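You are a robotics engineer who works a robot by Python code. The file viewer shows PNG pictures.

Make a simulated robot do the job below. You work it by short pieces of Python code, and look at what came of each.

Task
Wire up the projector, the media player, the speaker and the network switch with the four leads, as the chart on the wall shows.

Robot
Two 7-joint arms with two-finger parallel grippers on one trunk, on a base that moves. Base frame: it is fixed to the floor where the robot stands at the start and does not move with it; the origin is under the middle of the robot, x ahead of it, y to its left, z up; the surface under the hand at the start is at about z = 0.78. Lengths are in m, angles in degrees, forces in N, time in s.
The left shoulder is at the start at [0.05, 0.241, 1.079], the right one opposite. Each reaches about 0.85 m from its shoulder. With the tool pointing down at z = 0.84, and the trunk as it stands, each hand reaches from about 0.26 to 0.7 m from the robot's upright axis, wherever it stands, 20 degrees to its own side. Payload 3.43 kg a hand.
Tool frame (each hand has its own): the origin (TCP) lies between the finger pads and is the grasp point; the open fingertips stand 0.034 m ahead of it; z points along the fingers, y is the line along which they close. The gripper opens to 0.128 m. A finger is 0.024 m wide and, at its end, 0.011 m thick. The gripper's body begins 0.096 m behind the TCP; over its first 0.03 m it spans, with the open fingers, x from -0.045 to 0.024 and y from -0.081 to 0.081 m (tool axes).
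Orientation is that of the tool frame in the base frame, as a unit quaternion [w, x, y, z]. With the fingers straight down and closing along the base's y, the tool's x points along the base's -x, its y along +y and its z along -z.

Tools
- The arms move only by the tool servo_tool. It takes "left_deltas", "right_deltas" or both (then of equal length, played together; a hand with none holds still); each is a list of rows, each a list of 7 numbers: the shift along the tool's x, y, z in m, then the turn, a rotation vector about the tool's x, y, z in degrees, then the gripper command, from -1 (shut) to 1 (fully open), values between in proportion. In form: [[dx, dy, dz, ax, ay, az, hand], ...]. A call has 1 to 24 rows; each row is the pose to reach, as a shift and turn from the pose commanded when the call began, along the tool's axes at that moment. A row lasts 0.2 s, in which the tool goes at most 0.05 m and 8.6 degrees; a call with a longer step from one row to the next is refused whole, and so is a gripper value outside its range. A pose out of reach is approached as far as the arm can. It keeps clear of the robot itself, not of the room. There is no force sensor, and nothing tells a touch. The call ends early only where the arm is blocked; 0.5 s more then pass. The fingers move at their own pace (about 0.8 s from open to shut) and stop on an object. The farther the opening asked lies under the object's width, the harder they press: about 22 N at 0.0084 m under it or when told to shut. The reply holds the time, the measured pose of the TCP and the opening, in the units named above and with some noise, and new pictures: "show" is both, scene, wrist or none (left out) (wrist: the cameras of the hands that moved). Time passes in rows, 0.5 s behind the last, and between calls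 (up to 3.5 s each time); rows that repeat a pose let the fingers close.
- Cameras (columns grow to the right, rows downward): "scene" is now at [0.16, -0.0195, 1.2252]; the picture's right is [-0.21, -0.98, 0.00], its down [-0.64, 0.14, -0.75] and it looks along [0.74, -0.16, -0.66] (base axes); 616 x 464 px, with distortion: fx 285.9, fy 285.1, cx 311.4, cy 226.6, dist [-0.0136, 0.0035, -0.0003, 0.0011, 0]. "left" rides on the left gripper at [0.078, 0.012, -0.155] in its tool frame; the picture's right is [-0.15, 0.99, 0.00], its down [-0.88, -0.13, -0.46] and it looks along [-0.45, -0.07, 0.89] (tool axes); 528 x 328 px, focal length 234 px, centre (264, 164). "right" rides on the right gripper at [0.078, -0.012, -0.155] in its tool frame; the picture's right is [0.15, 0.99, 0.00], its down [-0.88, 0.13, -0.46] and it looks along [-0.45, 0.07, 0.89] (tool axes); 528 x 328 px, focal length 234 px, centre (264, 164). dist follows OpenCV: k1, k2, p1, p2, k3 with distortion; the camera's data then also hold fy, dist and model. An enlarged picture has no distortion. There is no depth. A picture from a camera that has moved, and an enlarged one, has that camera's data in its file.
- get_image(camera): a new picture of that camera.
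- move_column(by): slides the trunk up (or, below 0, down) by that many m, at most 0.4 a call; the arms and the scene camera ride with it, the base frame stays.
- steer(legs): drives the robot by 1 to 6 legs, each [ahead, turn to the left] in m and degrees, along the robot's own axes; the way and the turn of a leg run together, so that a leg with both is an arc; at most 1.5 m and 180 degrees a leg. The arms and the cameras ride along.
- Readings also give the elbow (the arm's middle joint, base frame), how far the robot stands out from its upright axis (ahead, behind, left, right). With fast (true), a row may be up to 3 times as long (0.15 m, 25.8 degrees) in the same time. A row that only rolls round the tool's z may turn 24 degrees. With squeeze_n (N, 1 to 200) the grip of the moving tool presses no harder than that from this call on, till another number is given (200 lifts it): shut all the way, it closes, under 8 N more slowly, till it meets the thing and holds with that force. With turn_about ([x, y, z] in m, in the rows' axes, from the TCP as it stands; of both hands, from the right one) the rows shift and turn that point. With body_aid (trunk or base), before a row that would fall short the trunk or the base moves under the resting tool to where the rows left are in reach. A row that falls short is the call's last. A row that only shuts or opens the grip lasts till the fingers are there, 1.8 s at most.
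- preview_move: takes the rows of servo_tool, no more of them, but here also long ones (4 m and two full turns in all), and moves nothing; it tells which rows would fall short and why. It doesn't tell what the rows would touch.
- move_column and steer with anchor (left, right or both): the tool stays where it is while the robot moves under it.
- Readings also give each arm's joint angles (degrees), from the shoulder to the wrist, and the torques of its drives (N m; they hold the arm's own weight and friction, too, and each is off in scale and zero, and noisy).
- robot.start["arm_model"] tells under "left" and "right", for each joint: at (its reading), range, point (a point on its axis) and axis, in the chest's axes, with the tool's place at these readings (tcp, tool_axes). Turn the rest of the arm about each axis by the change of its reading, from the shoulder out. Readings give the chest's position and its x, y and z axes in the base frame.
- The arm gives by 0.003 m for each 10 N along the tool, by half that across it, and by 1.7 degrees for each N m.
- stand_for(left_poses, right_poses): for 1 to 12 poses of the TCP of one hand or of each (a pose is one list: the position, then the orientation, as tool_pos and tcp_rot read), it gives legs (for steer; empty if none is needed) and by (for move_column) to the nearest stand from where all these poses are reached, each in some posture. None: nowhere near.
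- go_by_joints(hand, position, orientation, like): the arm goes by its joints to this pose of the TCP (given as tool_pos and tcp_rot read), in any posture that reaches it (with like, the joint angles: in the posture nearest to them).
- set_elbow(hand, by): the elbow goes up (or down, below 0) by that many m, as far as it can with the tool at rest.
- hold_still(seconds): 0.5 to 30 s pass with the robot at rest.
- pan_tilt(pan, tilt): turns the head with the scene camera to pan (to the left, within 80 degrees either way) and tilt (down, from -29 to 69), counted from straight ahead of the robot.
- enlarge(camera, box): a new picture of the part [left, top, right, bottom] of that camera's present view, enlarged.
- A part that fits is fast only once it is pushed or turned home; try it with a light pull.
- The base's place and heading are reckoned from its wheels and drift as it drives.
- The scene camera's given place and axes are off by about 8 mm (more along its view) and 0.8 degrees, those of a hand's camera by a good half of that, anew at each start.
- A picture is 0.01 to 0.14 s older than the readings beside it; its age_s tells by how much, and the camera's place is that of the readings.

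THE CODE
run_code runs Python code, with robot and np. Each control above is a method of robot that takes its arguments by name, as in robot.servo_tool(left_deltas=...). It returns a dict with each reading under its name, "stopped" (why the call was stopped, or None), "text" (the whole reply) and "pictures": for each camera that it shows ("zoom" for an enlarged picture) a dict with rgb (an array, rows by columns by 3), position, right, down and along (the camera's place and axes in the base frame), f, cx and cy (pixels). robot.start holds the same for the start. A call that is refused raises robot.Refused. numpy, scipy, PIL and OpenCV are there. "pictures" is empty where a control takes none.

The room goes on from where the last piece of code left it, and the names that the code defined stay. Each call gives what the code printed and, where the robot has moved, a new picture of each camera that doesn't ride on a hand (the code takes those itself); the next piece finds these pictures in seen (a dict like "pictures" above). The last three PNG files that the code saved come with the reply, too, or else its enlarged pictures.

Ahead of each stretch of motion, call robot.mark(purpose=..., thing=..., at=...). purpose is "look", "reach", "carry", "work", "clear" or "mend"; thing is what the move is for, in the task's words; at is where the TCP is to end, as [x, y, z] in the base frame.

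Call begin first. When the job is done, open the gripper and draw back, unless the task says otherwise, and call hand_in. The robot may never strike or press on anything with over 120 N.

Request:
begin()

```text
The code runs in /workdir/runs/start0.
time_s: 0.0
left_tool_pos: [0.4308, 0.0919, 1.0889]
left_tcp_rot: [0.001, 0.0, 1.0, 0.001]
left_grip_width: 0.1276
left_joint angles: [117.2, 22.9, -81.7, 84.7, -65.5, 110.0, -111.9]
left_joint torques: [13.87, 1.78, 7.1, -2.17, 0.14, 0.0, 0.04]
left_elbow: [0.3103, 0.3427, 1.2135]
right_tool_pos: [0.3871, -0.3292, 1.0736]
right_tcp_rot: [0.001, 0.001, 1.0, 0.0]
right_grip_width: 0.1279
right_joint angles: [-13.6, 132.7, 31.1, 101.1, -47.2, 92.1, -151.0]
right_joint torques: [8.89, 6.03, 5.9, -3.43, -0.03, -0.08, -0.03]
right_elbow: [0.1192, -0.4619, 1.2868]
trunk travel left (down, up): [-0.25, 0.151]
robot x, y, heading: [0.0003, -0.0, -0.3]
stands out: [0.476, 0.28, 0.408, 0.536]
chest position: [0.0007, -0.0002, 1.0788]
chest axes: [[1.0, 0.0, 0.0], [0.0, 1.0, 0.0], [0.0, 0.0, 1.0]]
head pan, tilt: [-12.2, 41.1]
at 0 s; pictures: scene
```

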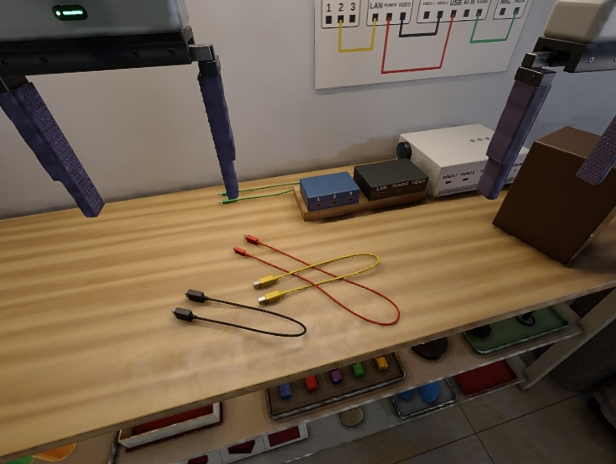

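```python
import numpy as np, cv2
from PIL import Image
print(robot.start.keys())
print(robot.start['arm_model'])
for k,v in robot.start['pictures'].items(): print(k,{a:(b if a!='rgb' else b.shape) for a,b in v.items()})
def save(p,name,scale=1):
    im=Image.fromarray(p['rgb'] if isinstance(p,dict) else p)
    if scale!=1: im=im.resize((int(im.width*scale),int(im.height*scale)),Image.LANCZOS)
    im.save(name)
r=robot.enlarge(camera='scene',box=[300,0,540,100]); z1=r['pictures']['zoom']; save(z1,'a.png')
print(r['text'], z1['rgb'].shape)
r=robot.enlarge(camera='scene',box=[280,110,520,240]); z2=r['pictures']['zoom']; save(z2,'b.png')
r=robot.enlarge(camera='scene',box=[160,170,420,350]); z3=r['pictures']['zoom']; save(z3,'c.png')
```

```text
dict_keys(['stopped', 'text', 'time_s', 'left_tool_pos', 'left_tcp_rot', 'left_grip_width', 'left_joint angles', 'left_joint torques', 'left_elbow', 'right_tool_pos', 'right_tcp_rot', 'right_grip_width', 'right_joint angles', 'right_joint torques', 'right_elbow', 'trunk travel left (down, up)', 'robot x, y, heading', 'stands out', 'chest position', 'chest axes', 'head pan, tilt', 'pictures', 'arm_model'])
{'left': {'at': [117.17, 22.91, -81.66, 84.67, -65.47, 109.99, -111.94], 'range': [[-66.0, 170.0], [-23.0, 147.0], [-147.0, 147.0], [2.0, 144.0], [-164.0, 164.0], [-115.0, 115.0], [-172.0, 172.0]], 'point': [[0.05, 0.1767, 0.0], [0.05, 0.2411, 0.0], [0.1262, 0.2774, 0.0391], [0.3096, 0.3436, 0.1365], [0.3591, 0.2694, 0.1772], [0.4308, 0.0917, 0.2471], [0.4308, 0.0916, 0.1921]], 'axis': [[0.0, -1.0, 0.0], [-0.4566, 0.0, 0.8897], [-0.8195, -0.3893, -0.4206], [0.502, -0.1336, -0.8545], [-0.3514, 0.8712, -0.3427], [0.9273, 0.3742, 0.0004], [-0.0007, 0.0006, 1.0]], 'slides': [False, False, False, False, False, False, False], 'tcp': [0.431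, 0.0915, 0.0111], 'tool_axes': [[-1.0, -0.0006, -0.0007], [-0.0006, 1.0, -0.0006], [0.0007, -0.0006, -1.0]]}, 'right': {'at': [-13.63, 132.74, 31.07, 101.07, -47.15, 92.09, -150.98], 'range': [[-66.0, 170.0], [-23.0, 147.0], [-147.0, 147.0], [2.0, 144.0], [-164.0, 164.0], [-115.0, 115.0], [-172.0, 172.0]], 'point': [[0.05, -0.1768, 0.0], [0.05, -0.2412, 0.0], [0.0649, -0.3095, 0.0613], [0.118, -0.4618, 0.2078], [0.2086, -0.4284, 0.2249], [0.3868, -0.3295, 0.2324], [0.3868, -0.3294, 0.1774]], 'axis': [[0.0, -1.0, 0.0], [-0.9719, 0.0, 0.2356], [0.1599, -0.7344, 0.6596], [-0.3533, 0.5813, 0.733], [0.8739, 0.4848, 0.0367], [-0.4851, 0.8745, 0.0004], [0.0, 0.0005, -1.0]], 'slides': [False, False, False, False, False, False, False], 'tcp': [0.3868, -0.3294, -0.0036], 'tool_axes': [[-1.0, 0.0, 0.0], [0.0, 1.0, 0.0005], [0.0, 0.0005, -1.0]]}}
scene {'position': array([ 0.16  , -0.0195,  1.2252]), 'right': array([-0.2115, -0.9774,  0.    ]), 'down': array([-0.6428,  0.1391, -0.7533]), 'along': array([ 0.7363, -0.1593, -0.6576]), 'f': 285.9, 'cx': 311.4, 'cy': 226.6, 'fy': 285.1, 'dist': array([-0.0136,  0.0035, -0.0003,  0.0011,  0.    ]), 'model': 'radial', 'age_s': 0.04, 'rgb': (464, 616, 3)}
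right {'position': array([ 0.3084, -0.3409,  1.2299]), 'right': array([-1.473e-01,  9.891e-01,  1.000e-04]), 'down': array([0.8808, 0.1311, 0.4549]), 'along': array([ 0.4499,  0.0671, -0.8906]), 'f': 234.1, 'cx': 264.0, 'cy': 164.0, 'age_s': 0.045, 'rgb': (328, 528, 3)}
left {'position': array([0.3544, 0.1033, 1.2462]), 'right': array([ 1.439e-01,  9.896e-01, -7.000e-04]), 'down': array([ 0.8803, -0.1277,  0.457 ]), 'along': array([ 0.4522, -0.0664, -0.8895]), 'f': 234.1, 'cx': 264.0, 'cy': 164.0, 'age_s': 0.047, 'rgb': (328, 528, 3)}
2.55 times; it has an f, cx and cy of its own (462, 616, 3)
at 0 s; pictures: a.png, b.png, c.png
```

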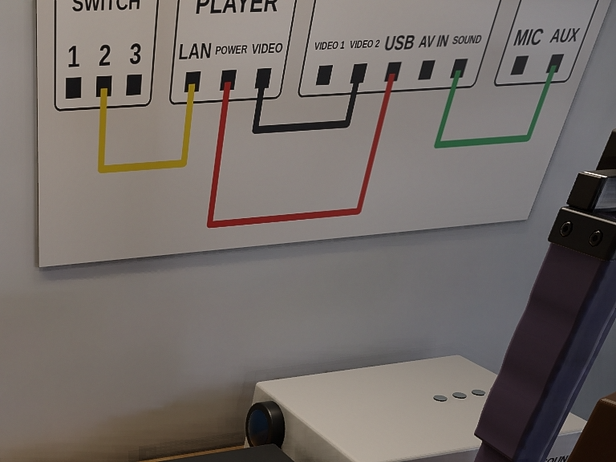

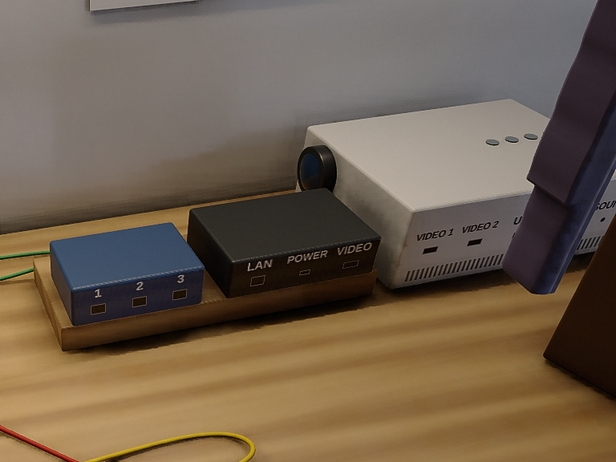

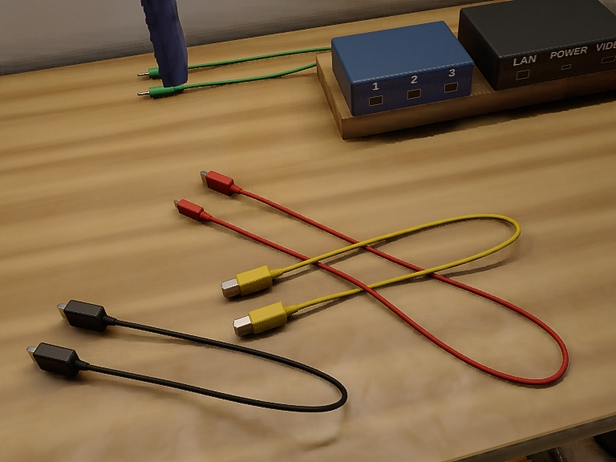

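```python
L0=robot.get_image(camera='left')['pictures']['left']; R0=robot.get_image(camera='right')['pictures']['right']
S0=robot.start['pictures']['scene']
save(L0,'a.png',2); save(R0,'b.png',2); save(S0,'c.png',2)
```

```text
at 0 s; pictures: a.png, b.png, c.png
```

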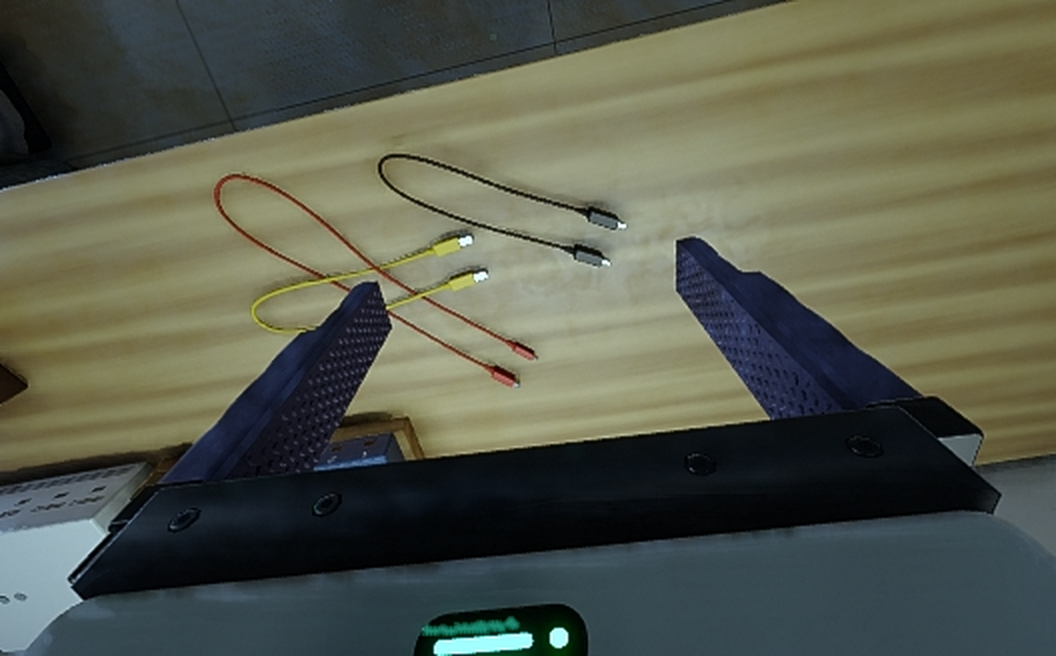

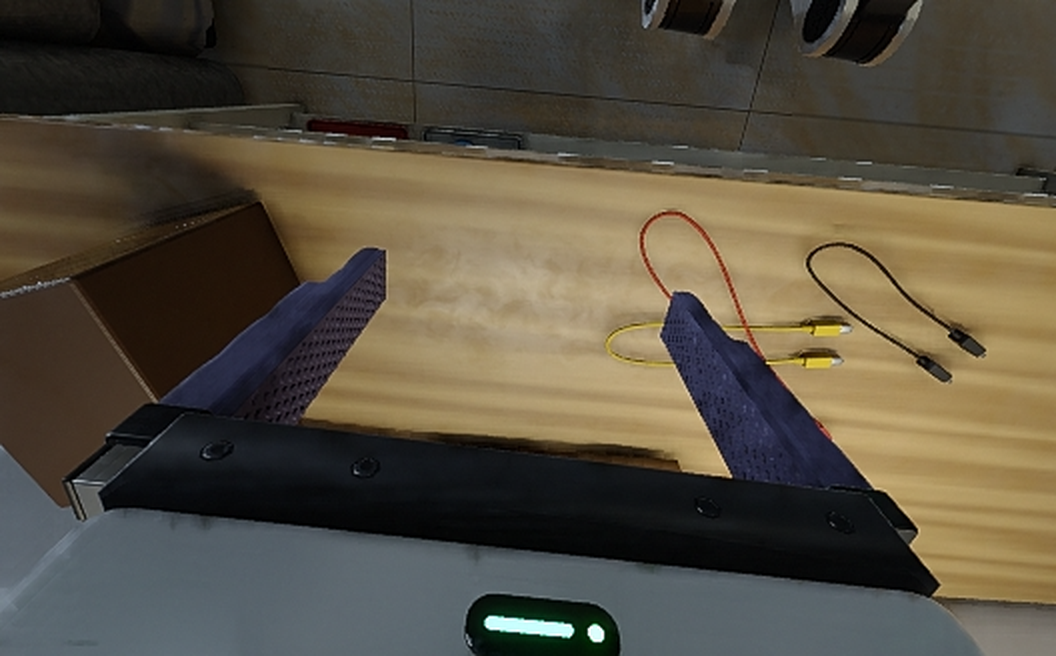

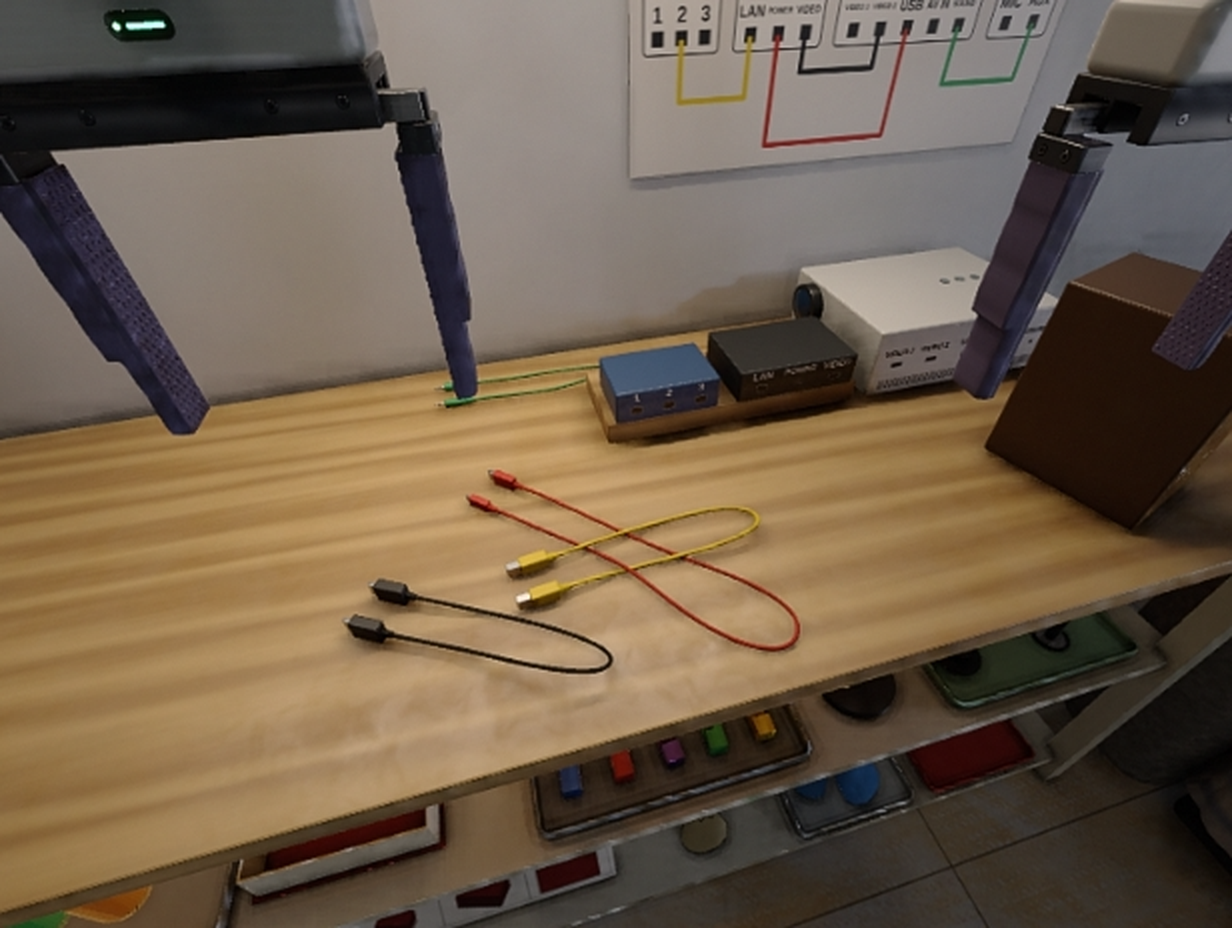

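```python
from scipy.spatial.transform import Rotation as Rot
np.set_printoptions(precision=4,suppress=True,linewidth=150)
def ray(p,u,v):
    fx=p['f']; fy=p.get('fy',fx)
    if p.get('dist') is not None:
        K=np.array([[fx,0,p['cx']],[0,fy,p['cy']],[0,0,1.]])
        x,y=cv2.undistortPoints(np.array([[[u,v]]],float),K,np.array(p['dist'],float))[0,0]
    else: x=(u-p['cx'])/fx; y=(v-p['cy'])/fy
    d=x*np.array(p['right'])+y*np.array(p['down'])+np.array(p['along'])
    return np.array(p['position'],float),d/np.linalg.norm(d)
def onz(p,u,v,z):
    o,d=ray(p,u,v); return o+d*(z-o[2])/d[2]
def onplane(p,u,v,p0,n):
    o,d=ray(p,u,v); n=np.array(n,float); return o+d*np.dot(np.array(p0)-o,n)/np.dot(d,n)
def proj(p,X):
    X=np.atleast_2d(X)-np.array(p['position'])
    x=X@np.array(p['right']); y=X@np.array(p['down']); z=X@np.array(p['along'])
    x=x/z;y=y/z
    if p.get('dist') is not None:
        k1,k2,p1,p2,k3=p['dist']; r2=x*x+y*y; s=1+k1*r2+k2*r2**2+k3*r2**3
        x,y=x*s+2*p1*x*y+p2*(r2+2*x*x), y*s+p1*(r2+2*y*y)+2*p2*x*y
    return np.squeeze(np.c_[p['f']*x+p['cx'],p.get('fy',p['f'])*y+p['cy']])
def tri(*obs):
    A=np.zeros((3,3));b=np.zeros(3);rs=[]
    for p,u,v in obs:
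        o,d=ray(p,u,v); M=np.eye(3)-np.outer(d,d); A+=M;b+=M@o;rs.append((o,M))
    X=np.linalg.solve(A,b)
    return X,[float(np.linalg.norm(M@(X-o))) for o,M in rs]
print({a:b for a,b in z3.items() if a!='rgb'})
# plugs
for n,s,l,r in [('blk near',(366,628),(603,217),(966,343)),('blk far',(390,591),(588,256),(933,368)),('yel near',(545,594),(447,245),(826,328)),('yel far',(536,562),(462,280),(817,362))]:
    print(n,tri((S0,s[0]/2,s[1]/2),(L0,l[0]/2,l[1]/2),(R0,r[0]/2,r[1]/2)))
for n,u,v,z in [('green1',455,403,.785),('green2',450,386,.785),('board FL',609,441,.78),('board FR',852,402,.78),('proj FL',868,396,.78),('spk far',986,448,.78),('spk near',1133,528,.78),('wall',300,398,.78),('wall',700,335,.78),('edge',0,910,.78),('edge',1232,568,.78),('redA',503,480,.785),('redC',480,503,.785)]:
    print(n,onz(S0,u/2,v/2,z))
```

```text
{'position': array([ 0.16  , -0.0195,  1.2252]), 'right': array([-0.2115, -0.9774,  0.    ]), 'down': array([-0.6428,  0.1391, -0.7533]), 'along': array([ 0.7363, -0.1593, -0.6576]), 'f': 673.3, 'cx': 359.4, 'cy': 151.2, 'age_s': 0.04}
blk near (array([0.4759, 0.1519, 0.7897]), [0.011821070387618713, 0.007326346993598588, 0.005633011556588167])
blk far (array([0.5118, 0.1345, 0.7895]), [0.01153653839102751, 0.007138727596772868, 0.0051139542766842384])
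yel near (array([ 0.48  , -0.0044,  0.79  ]), [0.012275432071484469, 0.006875392304320994, 0.006642427755387991])
yel far (array([0.5188, 0.0017, 0.7911]), [0.014330199213898233, 0.008042548039597629, 0.00795710794195107])
green1 [0.7968 0.0668 0.785 ]
green2 [0.8383 0.0737 0.785 ]
board FL [ 0.6841 -0.1157  0.78  ]
board FR [ 0.6952 -0.4451  0.78  ]
proj FL [ 0.7032 -0.473   0.78  ]
spk far [ 0.5755 -0.5552  0.78  ]
spk near [ 0.4312 -0.6181  0.78  ]
wall [0.8601 0.2717 0.78  ]
wall [ 0.9068 -0.3037  0.78  ]
edge [0.3166 0.344  0.78  ]
edge [ 0.3677 -0.6676  0.78  ]
redA [0.6366 0.0137 0.785 ]
redC [0.606  0.0398 0.785 ]
at 0 s; pictures: none, as the robot has not moved
```

```python
robot.mark(purpose='look',thing='speaker and chart',at=[0.3871,-0.3292,1.0736])
r=robot.pan_tilt(pan=-38,tilt=26); S1=r['pictures']['scene']; print(r['text'])
print({a:b for a,b in S1.items() if a!='rgb'})
save(S1,'a.png',2)
```

```text
time_s: 1.3
left_tool_pos: [0.4308, 0.0919, 1.0889]
left_tcp_rot: [0.001, 0.0, 1.0, 0.001]
left_grip_width: 0.1276
left_joint angles: [117.2, 22.9, -81.7, 84.7, -65.5, 110.0, -111.9]
left_joint torques: [13.69, 1.4, 6.92, -2.26, 0.13, 0.01, -0.04]
left_elbow: [0.3103, 0.3427, 1.2135]
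right_tool_pos: [0.3871, -0.3292, 1.0736]
right_tcp_rot: [0.001, 0.001, 1.0, 0.0]
right_grip_width: 0.1279
right_joint angles: [-13.6, 132.7, 31.1, 101.1, -47.2, 92.1, -151.0]
right_joint torques: [8.96, 5.99, 5.97, -3.52, -0.05, -0.15, -0.03]
right_elbow: [0.1192, -0.4619, 1.2868]
trunk travel left (down, up): [-0.25, 0.151]
robot x, y, heading: [0.0003, -0.0, -0.3]
stands out: [0.476, 0.28, 0.408, 0.536]
chest position: [0.0007, -0.0002, 1.0788]
chest axes: [[1.0, 0.0, 0.0], [0.0, 1.0, 0.0], [0.0, 0.0, 1.0]]
head pan, tilt: [-37.9, 26.0]
{'position': array([ 0.1498, -0.0623,  1.251 ]), 'right': array([-0.6149, -0.7886,  0.    ]), 'down': array([-0.3452,  0.2691, -0.8991]), 'along': array([ 0.709 , -0.5529, -0.4377]), 'f': 285.9, 'cx': 311.4, 'cy': 226.6, 'fy': 285.1, 'dist': array([-0.0136,  0.0035, -0.0003,  0.0011,  0.    ]), 'model': 'radial', 'age_s': 0.039}
at 1 s; pictures: scene, a.png
```

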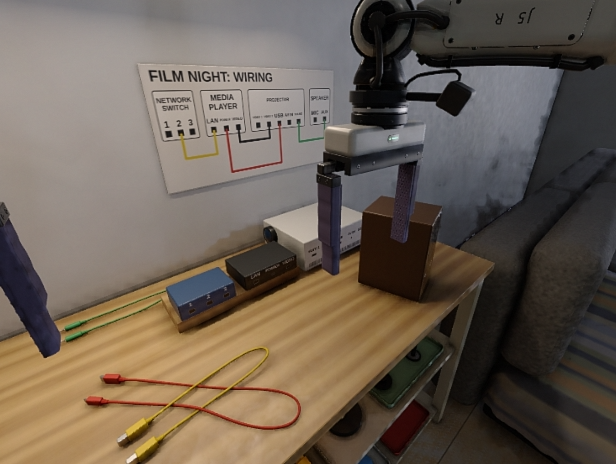

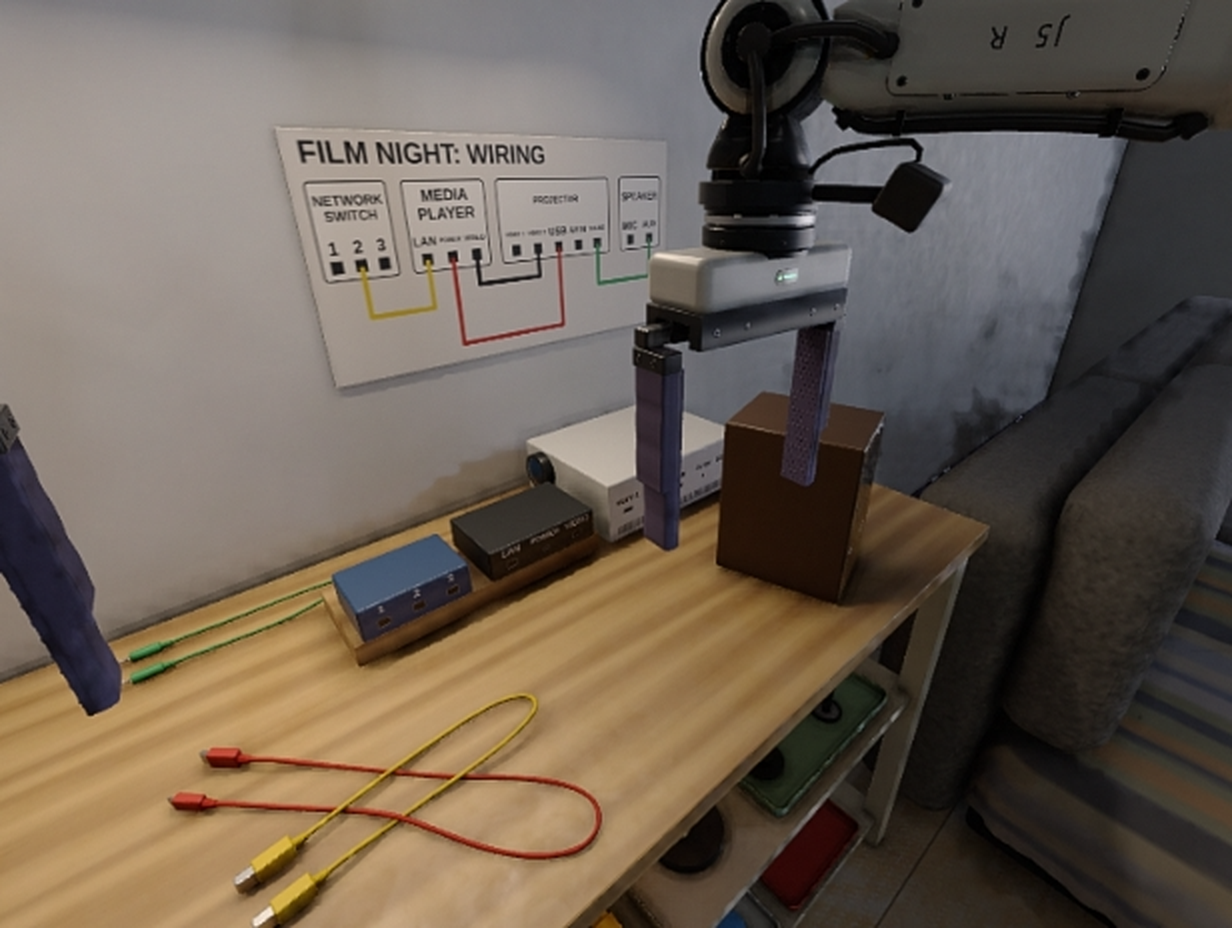

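```python
def zoom(cam,box,name=None,s=1):
    p=robot.enlarge(camera=cam,box=[float(b) for b in box])['pictures']['zoom']
    if name: save(p,name,s)
    return p
z4=zoom('scene',[320,180,490,310],'a.png',1.6)
z5=zoom('scene',[130,55,340,200],'b.png',1.6)
z6=zoom('scene',[50,240,250,380],'c.png',1.6)
```

```text
at 1 s; pictures: a.png, b.png, c.png
```

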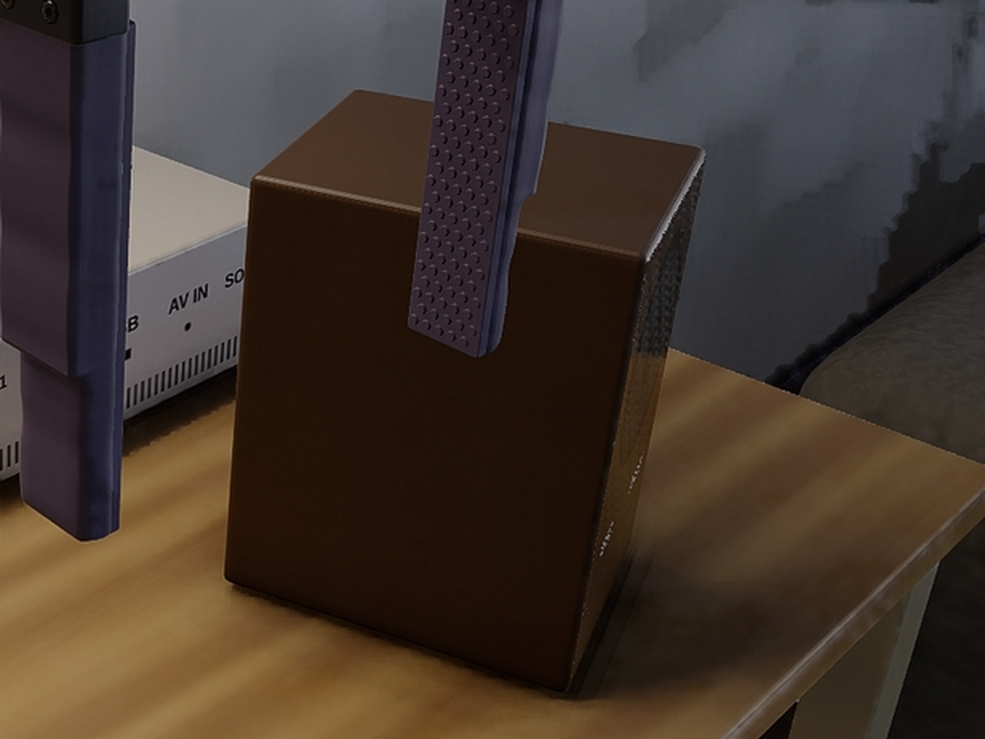

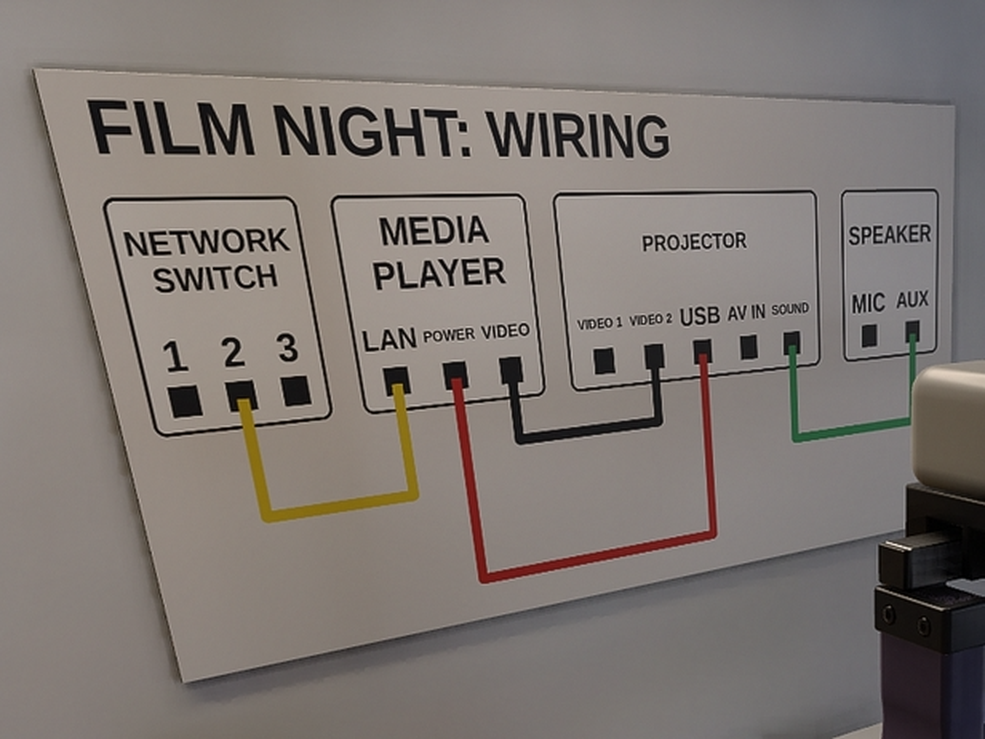

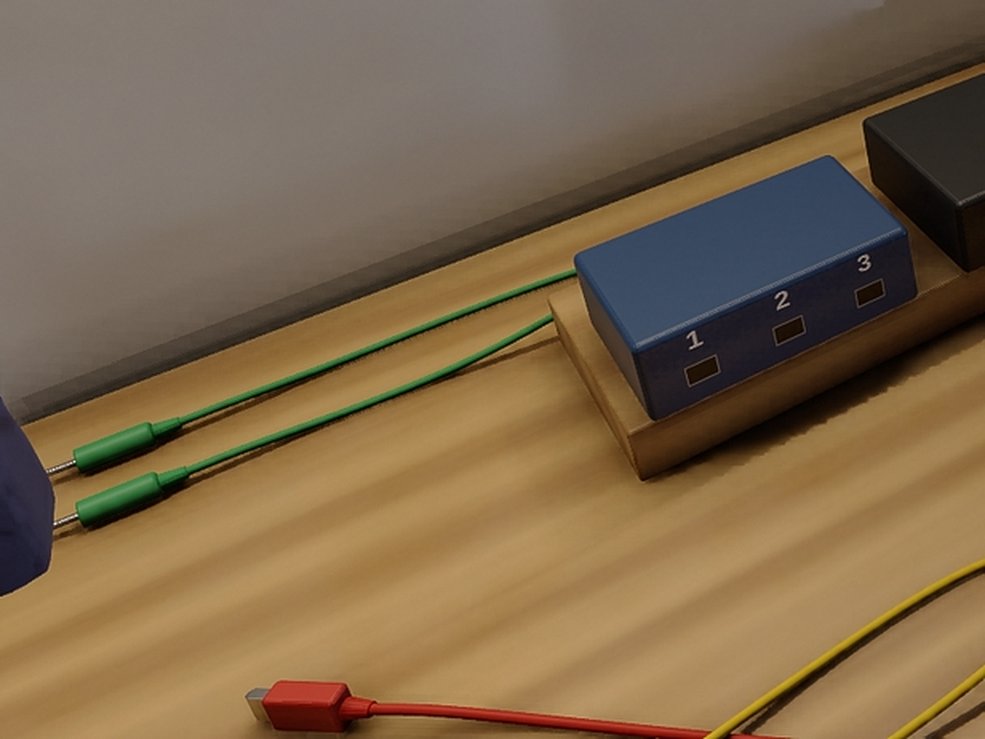

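```python
def zc(cam,u,v,name=None,k=6,s=1):
    W,H=(616,464) if cam=='scene' else (528,328)
    w,h=W/k,H/k
    l=min(max(u-w/2,0),W-w); t=min(max(v-h/2,0),H-h)
    return zoom(cam,[l,t,l+w,t+h],name,s)
def mosaic(ps,name,cols=2,s=1):
    ims=[(p['rgb'] if isinstance(p,dict) else p) for p in ps]
    h=max(i.shape[0] for i in ims); w=max(i.shape[1] for i in ims)
    rows=(len(ims)+cols-1)//cols
    M=np.zeros((rows*h,cols*w,3),np.uint8)
    for k,i in enumerate(ims): M[(k//cols)*h:(k//cols)*h+i.shape[0],(k%cols)*w:(k%cols)*w+i.shape[1]]=i
    save(M,name,s)
def gam(p,g=0.6):
    a=p['rgb'] if isinstance(p,dict) else p
    return (255*(a/255.)**g).astype(np.uint8)
s1=[zc('scene',205,298),zc('scene',270,272),zc('scene',340,245),zc('scene',420,268)]
mosaic([gam(p) for p in s1],'a.png')
s1b=[zc('scene',140,436),zc('scene',105,390),zc('scene',85,332),zc('scene',400,215)]
mosaic(s1b,'b.png')
l1=[zc('left',298,118),zc('left',230,130),zc('left',257,182),zc('right',470,178)]
mosaic(l1,'c.png')
print(l1[0]['rgb'].shape,l1[0]['f'])
```

```text
(328, 528, 3) 1404.8
at 1 s; pictures: a.png, b.png, c.png
```

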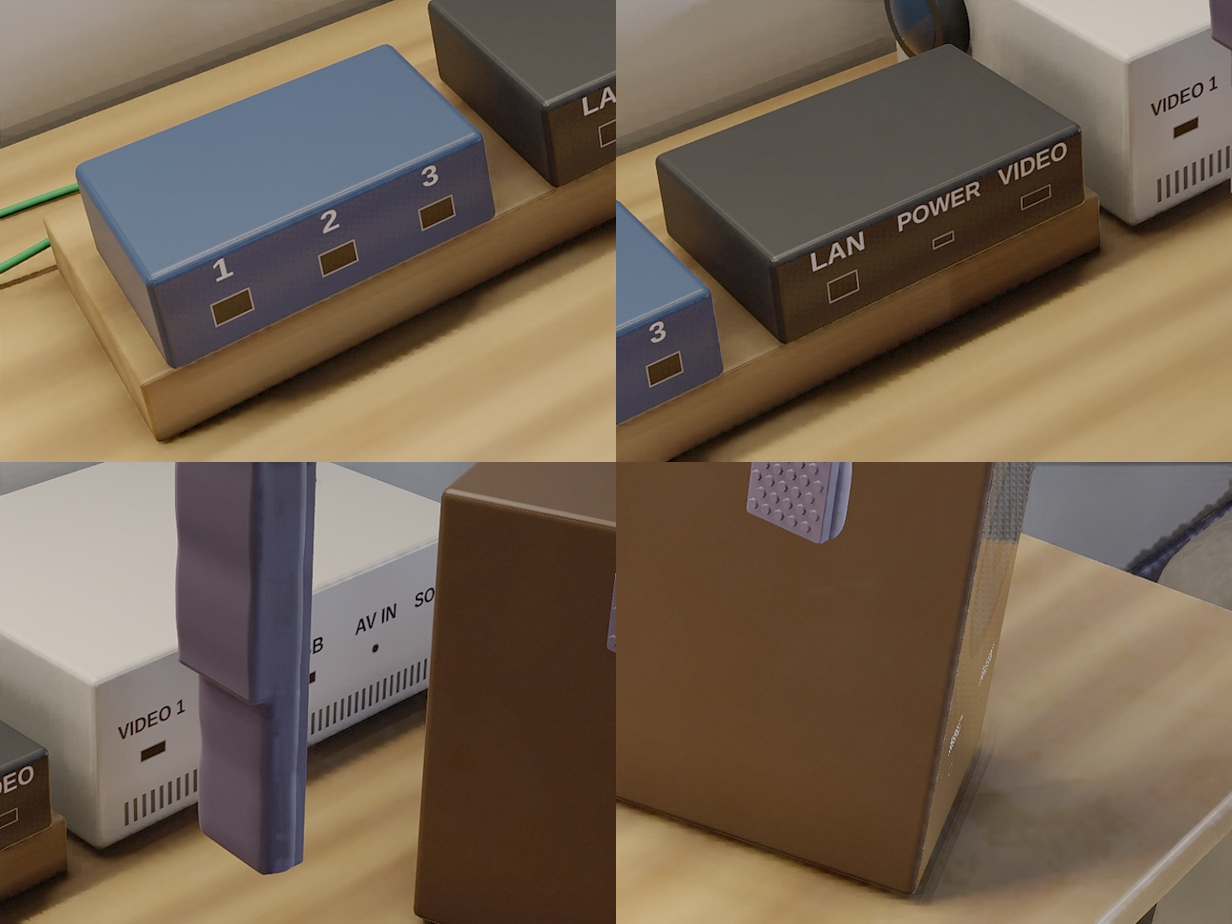

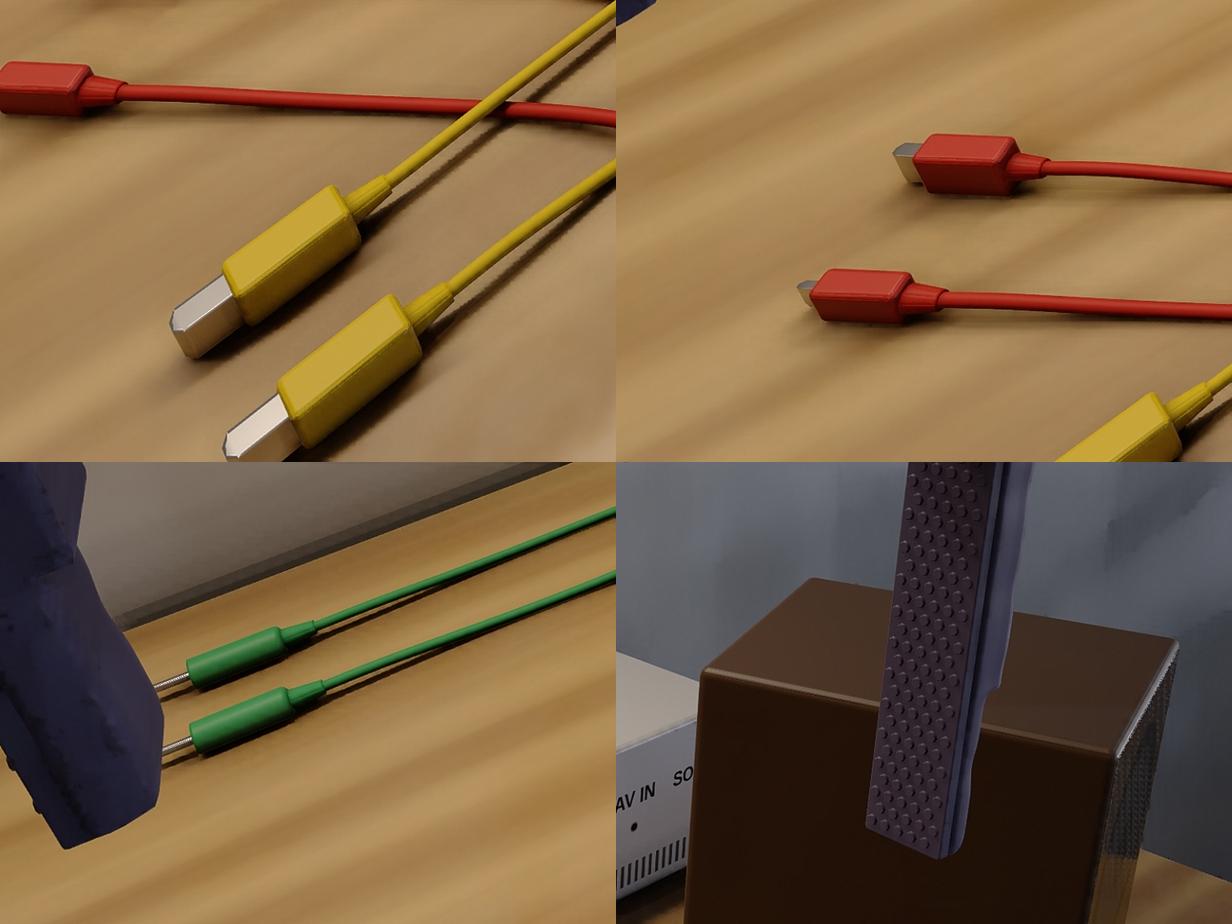

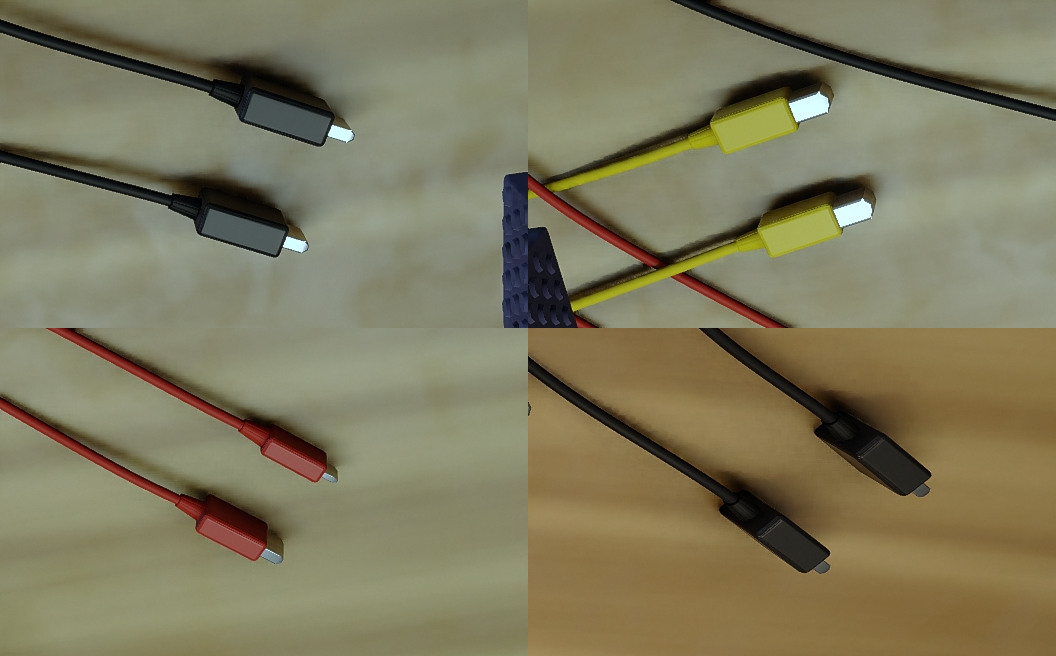

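```python
l2=[zc('left',187,150,k=4),zc('left',345,133,k=4),zc('right',187,137,k=4),zc('right',342,158,k=4)]
mosaic([gam(p) for p in l2],'a.png')
r2=[zc('right',385,40,k=2.5),zc('right',412,172),zc('left',45,255,k=3),zc('left',180,225,k=4)]
mosaic([gam(p) for p in r2],'b.png')
for u,v in [(650,20),(735,30),(800,45),(860,65),(920,20)]:
    print(onz(R0,u/2,v/2,0.05))
print(onz(R0,0,118/2,0.78),onz(R0,528,205/2,0.78),onz(L0,0,190/2,0.78),onz(L0,800/2,0,0.78))
```

```text
[ 0.1419 -0.1043  0.05  ]
[0.1326 0.08   0.05  ]
[0.1383 0.2285 0.05  ]
[0.1547 0.3744 0.05  ]
[0.0576 0.4614 0.05  ]
[ 0.3992 -0.7959  0.78  ] [0.3317 0.1705 0.78  ] [ 0.3683 -0.4182  0.78  ] [0.3232 0.3337 0.78  ]
at 1 s; pictures: a.png, b.png
```

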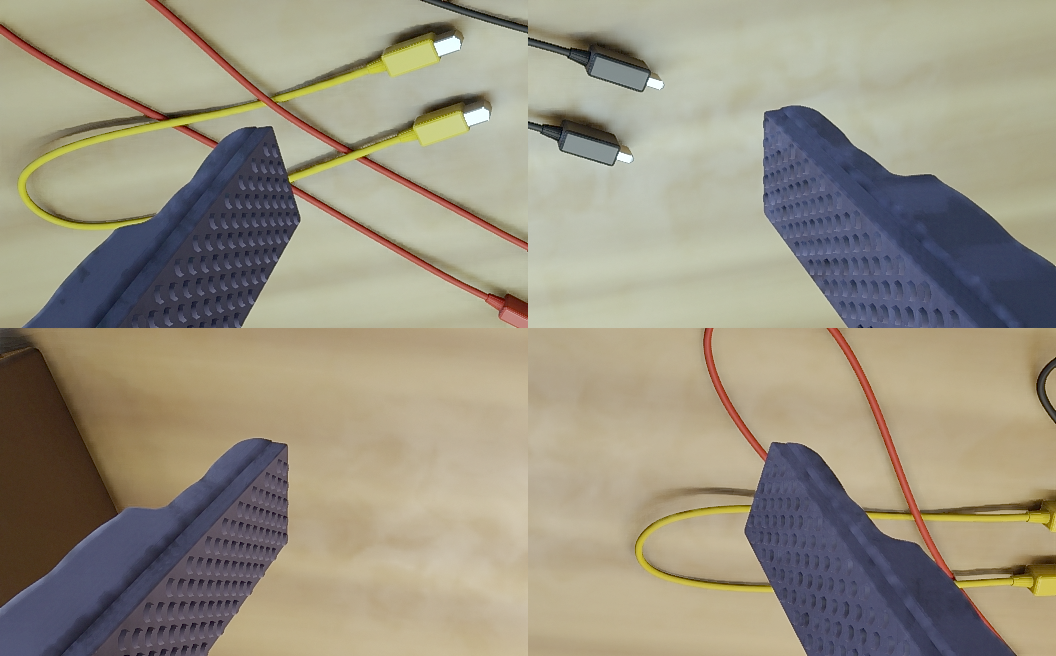

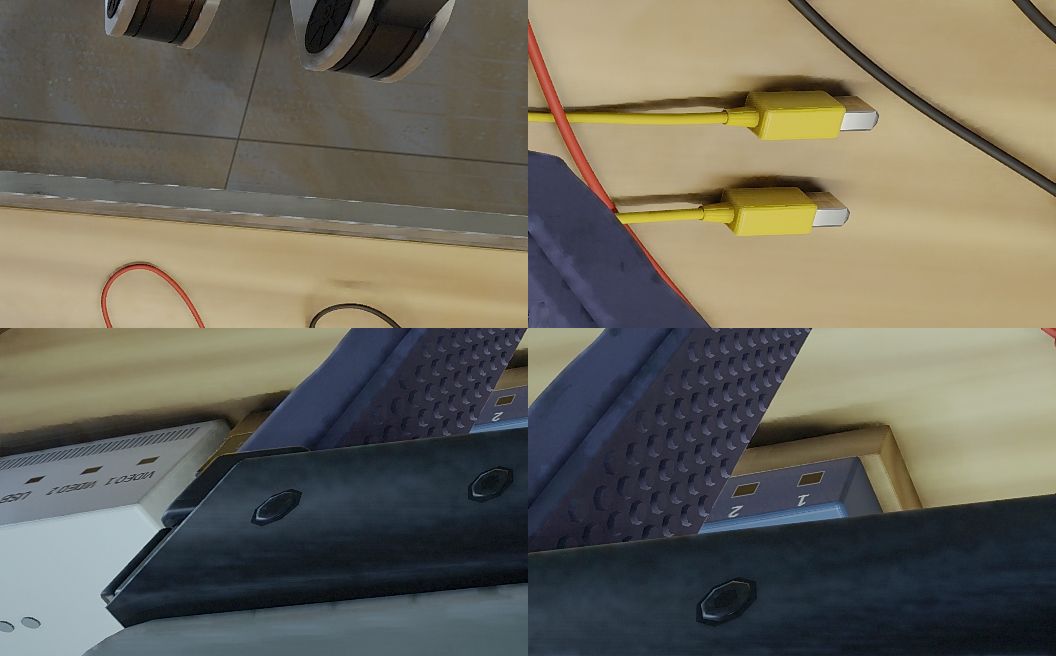

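```python
a=zc('scene',200,398); b=zc('left',185,140); c=zc('right',375,170)
mosaic([a,b,c],'a.png',s=1.3)
```

```text
at 1 s; pictures: a.png
```

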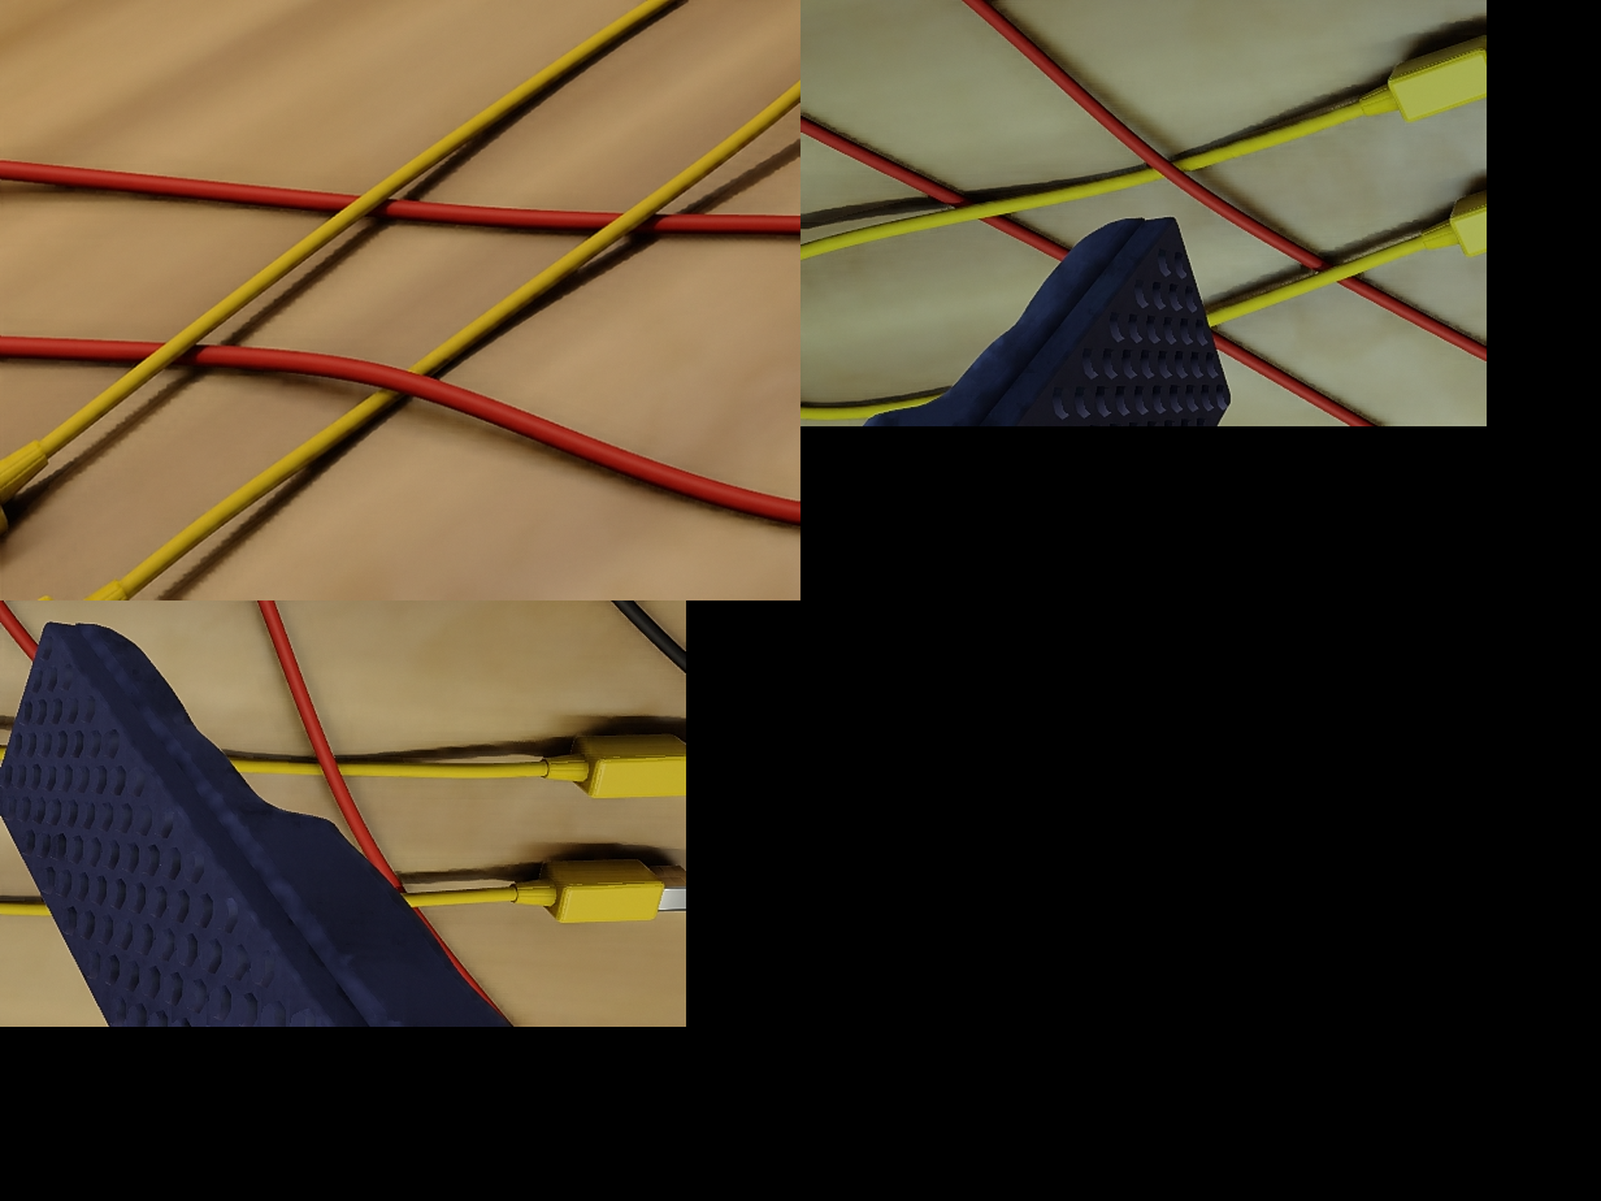

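```python
def q2R(q): return Rot.from_quat([q[1],q[2],q[3],q[0]]).as_matrix()
def R2q(R):
    q=Rot.from_matrix(R).as_quat(); return [q[3],q[0],q[1],q[2]]
st=robot.start
def tool(r,h): return np.array(r[h+'_tool_pos'],float),q2R(r[h+'_tcp_rot'])
print(st['left_tool_pos'],st['left_tcp_rot'])
for h,P in (('left',L0),('right',R0)):
    p,R=tool(st,h); C=np.c_[P['right'],P['down'],P['along']]
    print(h,R.T@(P['position']-p),'\n',(R.T@C).T)
def draw(p,pts,s=2,g=0.7,lines=None,col=(0,255,0)):
    im=cv2.resize(gam(p,g),None,fx=s,fy=s,interpolation=cv2.INTER_CUBIC)
    if pts is not None and len(pts):
        for u,v in np.atleast_2d(proj(p,np.array(pts))):
            if abs(u)<1e4 and abs(v)<1e4: cv2.drawMarker(im,(int(round((u+.5)*s-.5)),int(round((v+.5)*s-.5))),col,cv2.MARKER_CROSS,9,1)
    for a,b in (lines or []):
        uv=(proj(p,np.array([a,b]))+.5)*s-.5
        if np.abs(uv).max()<1e4: cv2.line(im,tuple(np.round(uv[0]*16).astype(int)),tuple(np.round(uv[1]*16).astype(int)),col,1,cv2.LINE_AA,4)
    return im
def tips(r,h):
    p,R=tool(r,h); w=r[h+'_grip_width']/2
    return [p+R@np.array([x,y,0.034]) for y in (-w,w) for x in (0.012,-0.012)]
fz=[zc('left',187,150),zc('left',345,133),zc('right',187,137),zc('right',342,158)]
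mosaic([draw(p,tips(st,h),1.5) for p,h in zip(fz,['left','left','right','right'])],'a.png')
sz=[zc('scene',328,262),zc('scene',400,232),zc('scene',50,340)]
mosaic([draw(p,tips(st,'left')+tips(st,'right'),1.25) for p in sz],'b.png')
```

```text
[0.4308, 0.0919, 1.0889] [0.001, 0.0, 1.0, 0.001]
left [ 0.0761  0.0117 -0.1574] 
 [[-0.1439  0.9896  0.003 ]
 [-0.8812 -0.1268 -0.4555]
 [-0.4504 -0.0682  0.8903]]
right [ 0.0784 -0.0119 -0.1565] 
 [[ 0.1493  0.9888 -0.0004]
 [-0.8814  0.1329 -0.4531]
 [-0.448   0.068   0.8915]]
at 1 s; pictures: a.png, b.png
```

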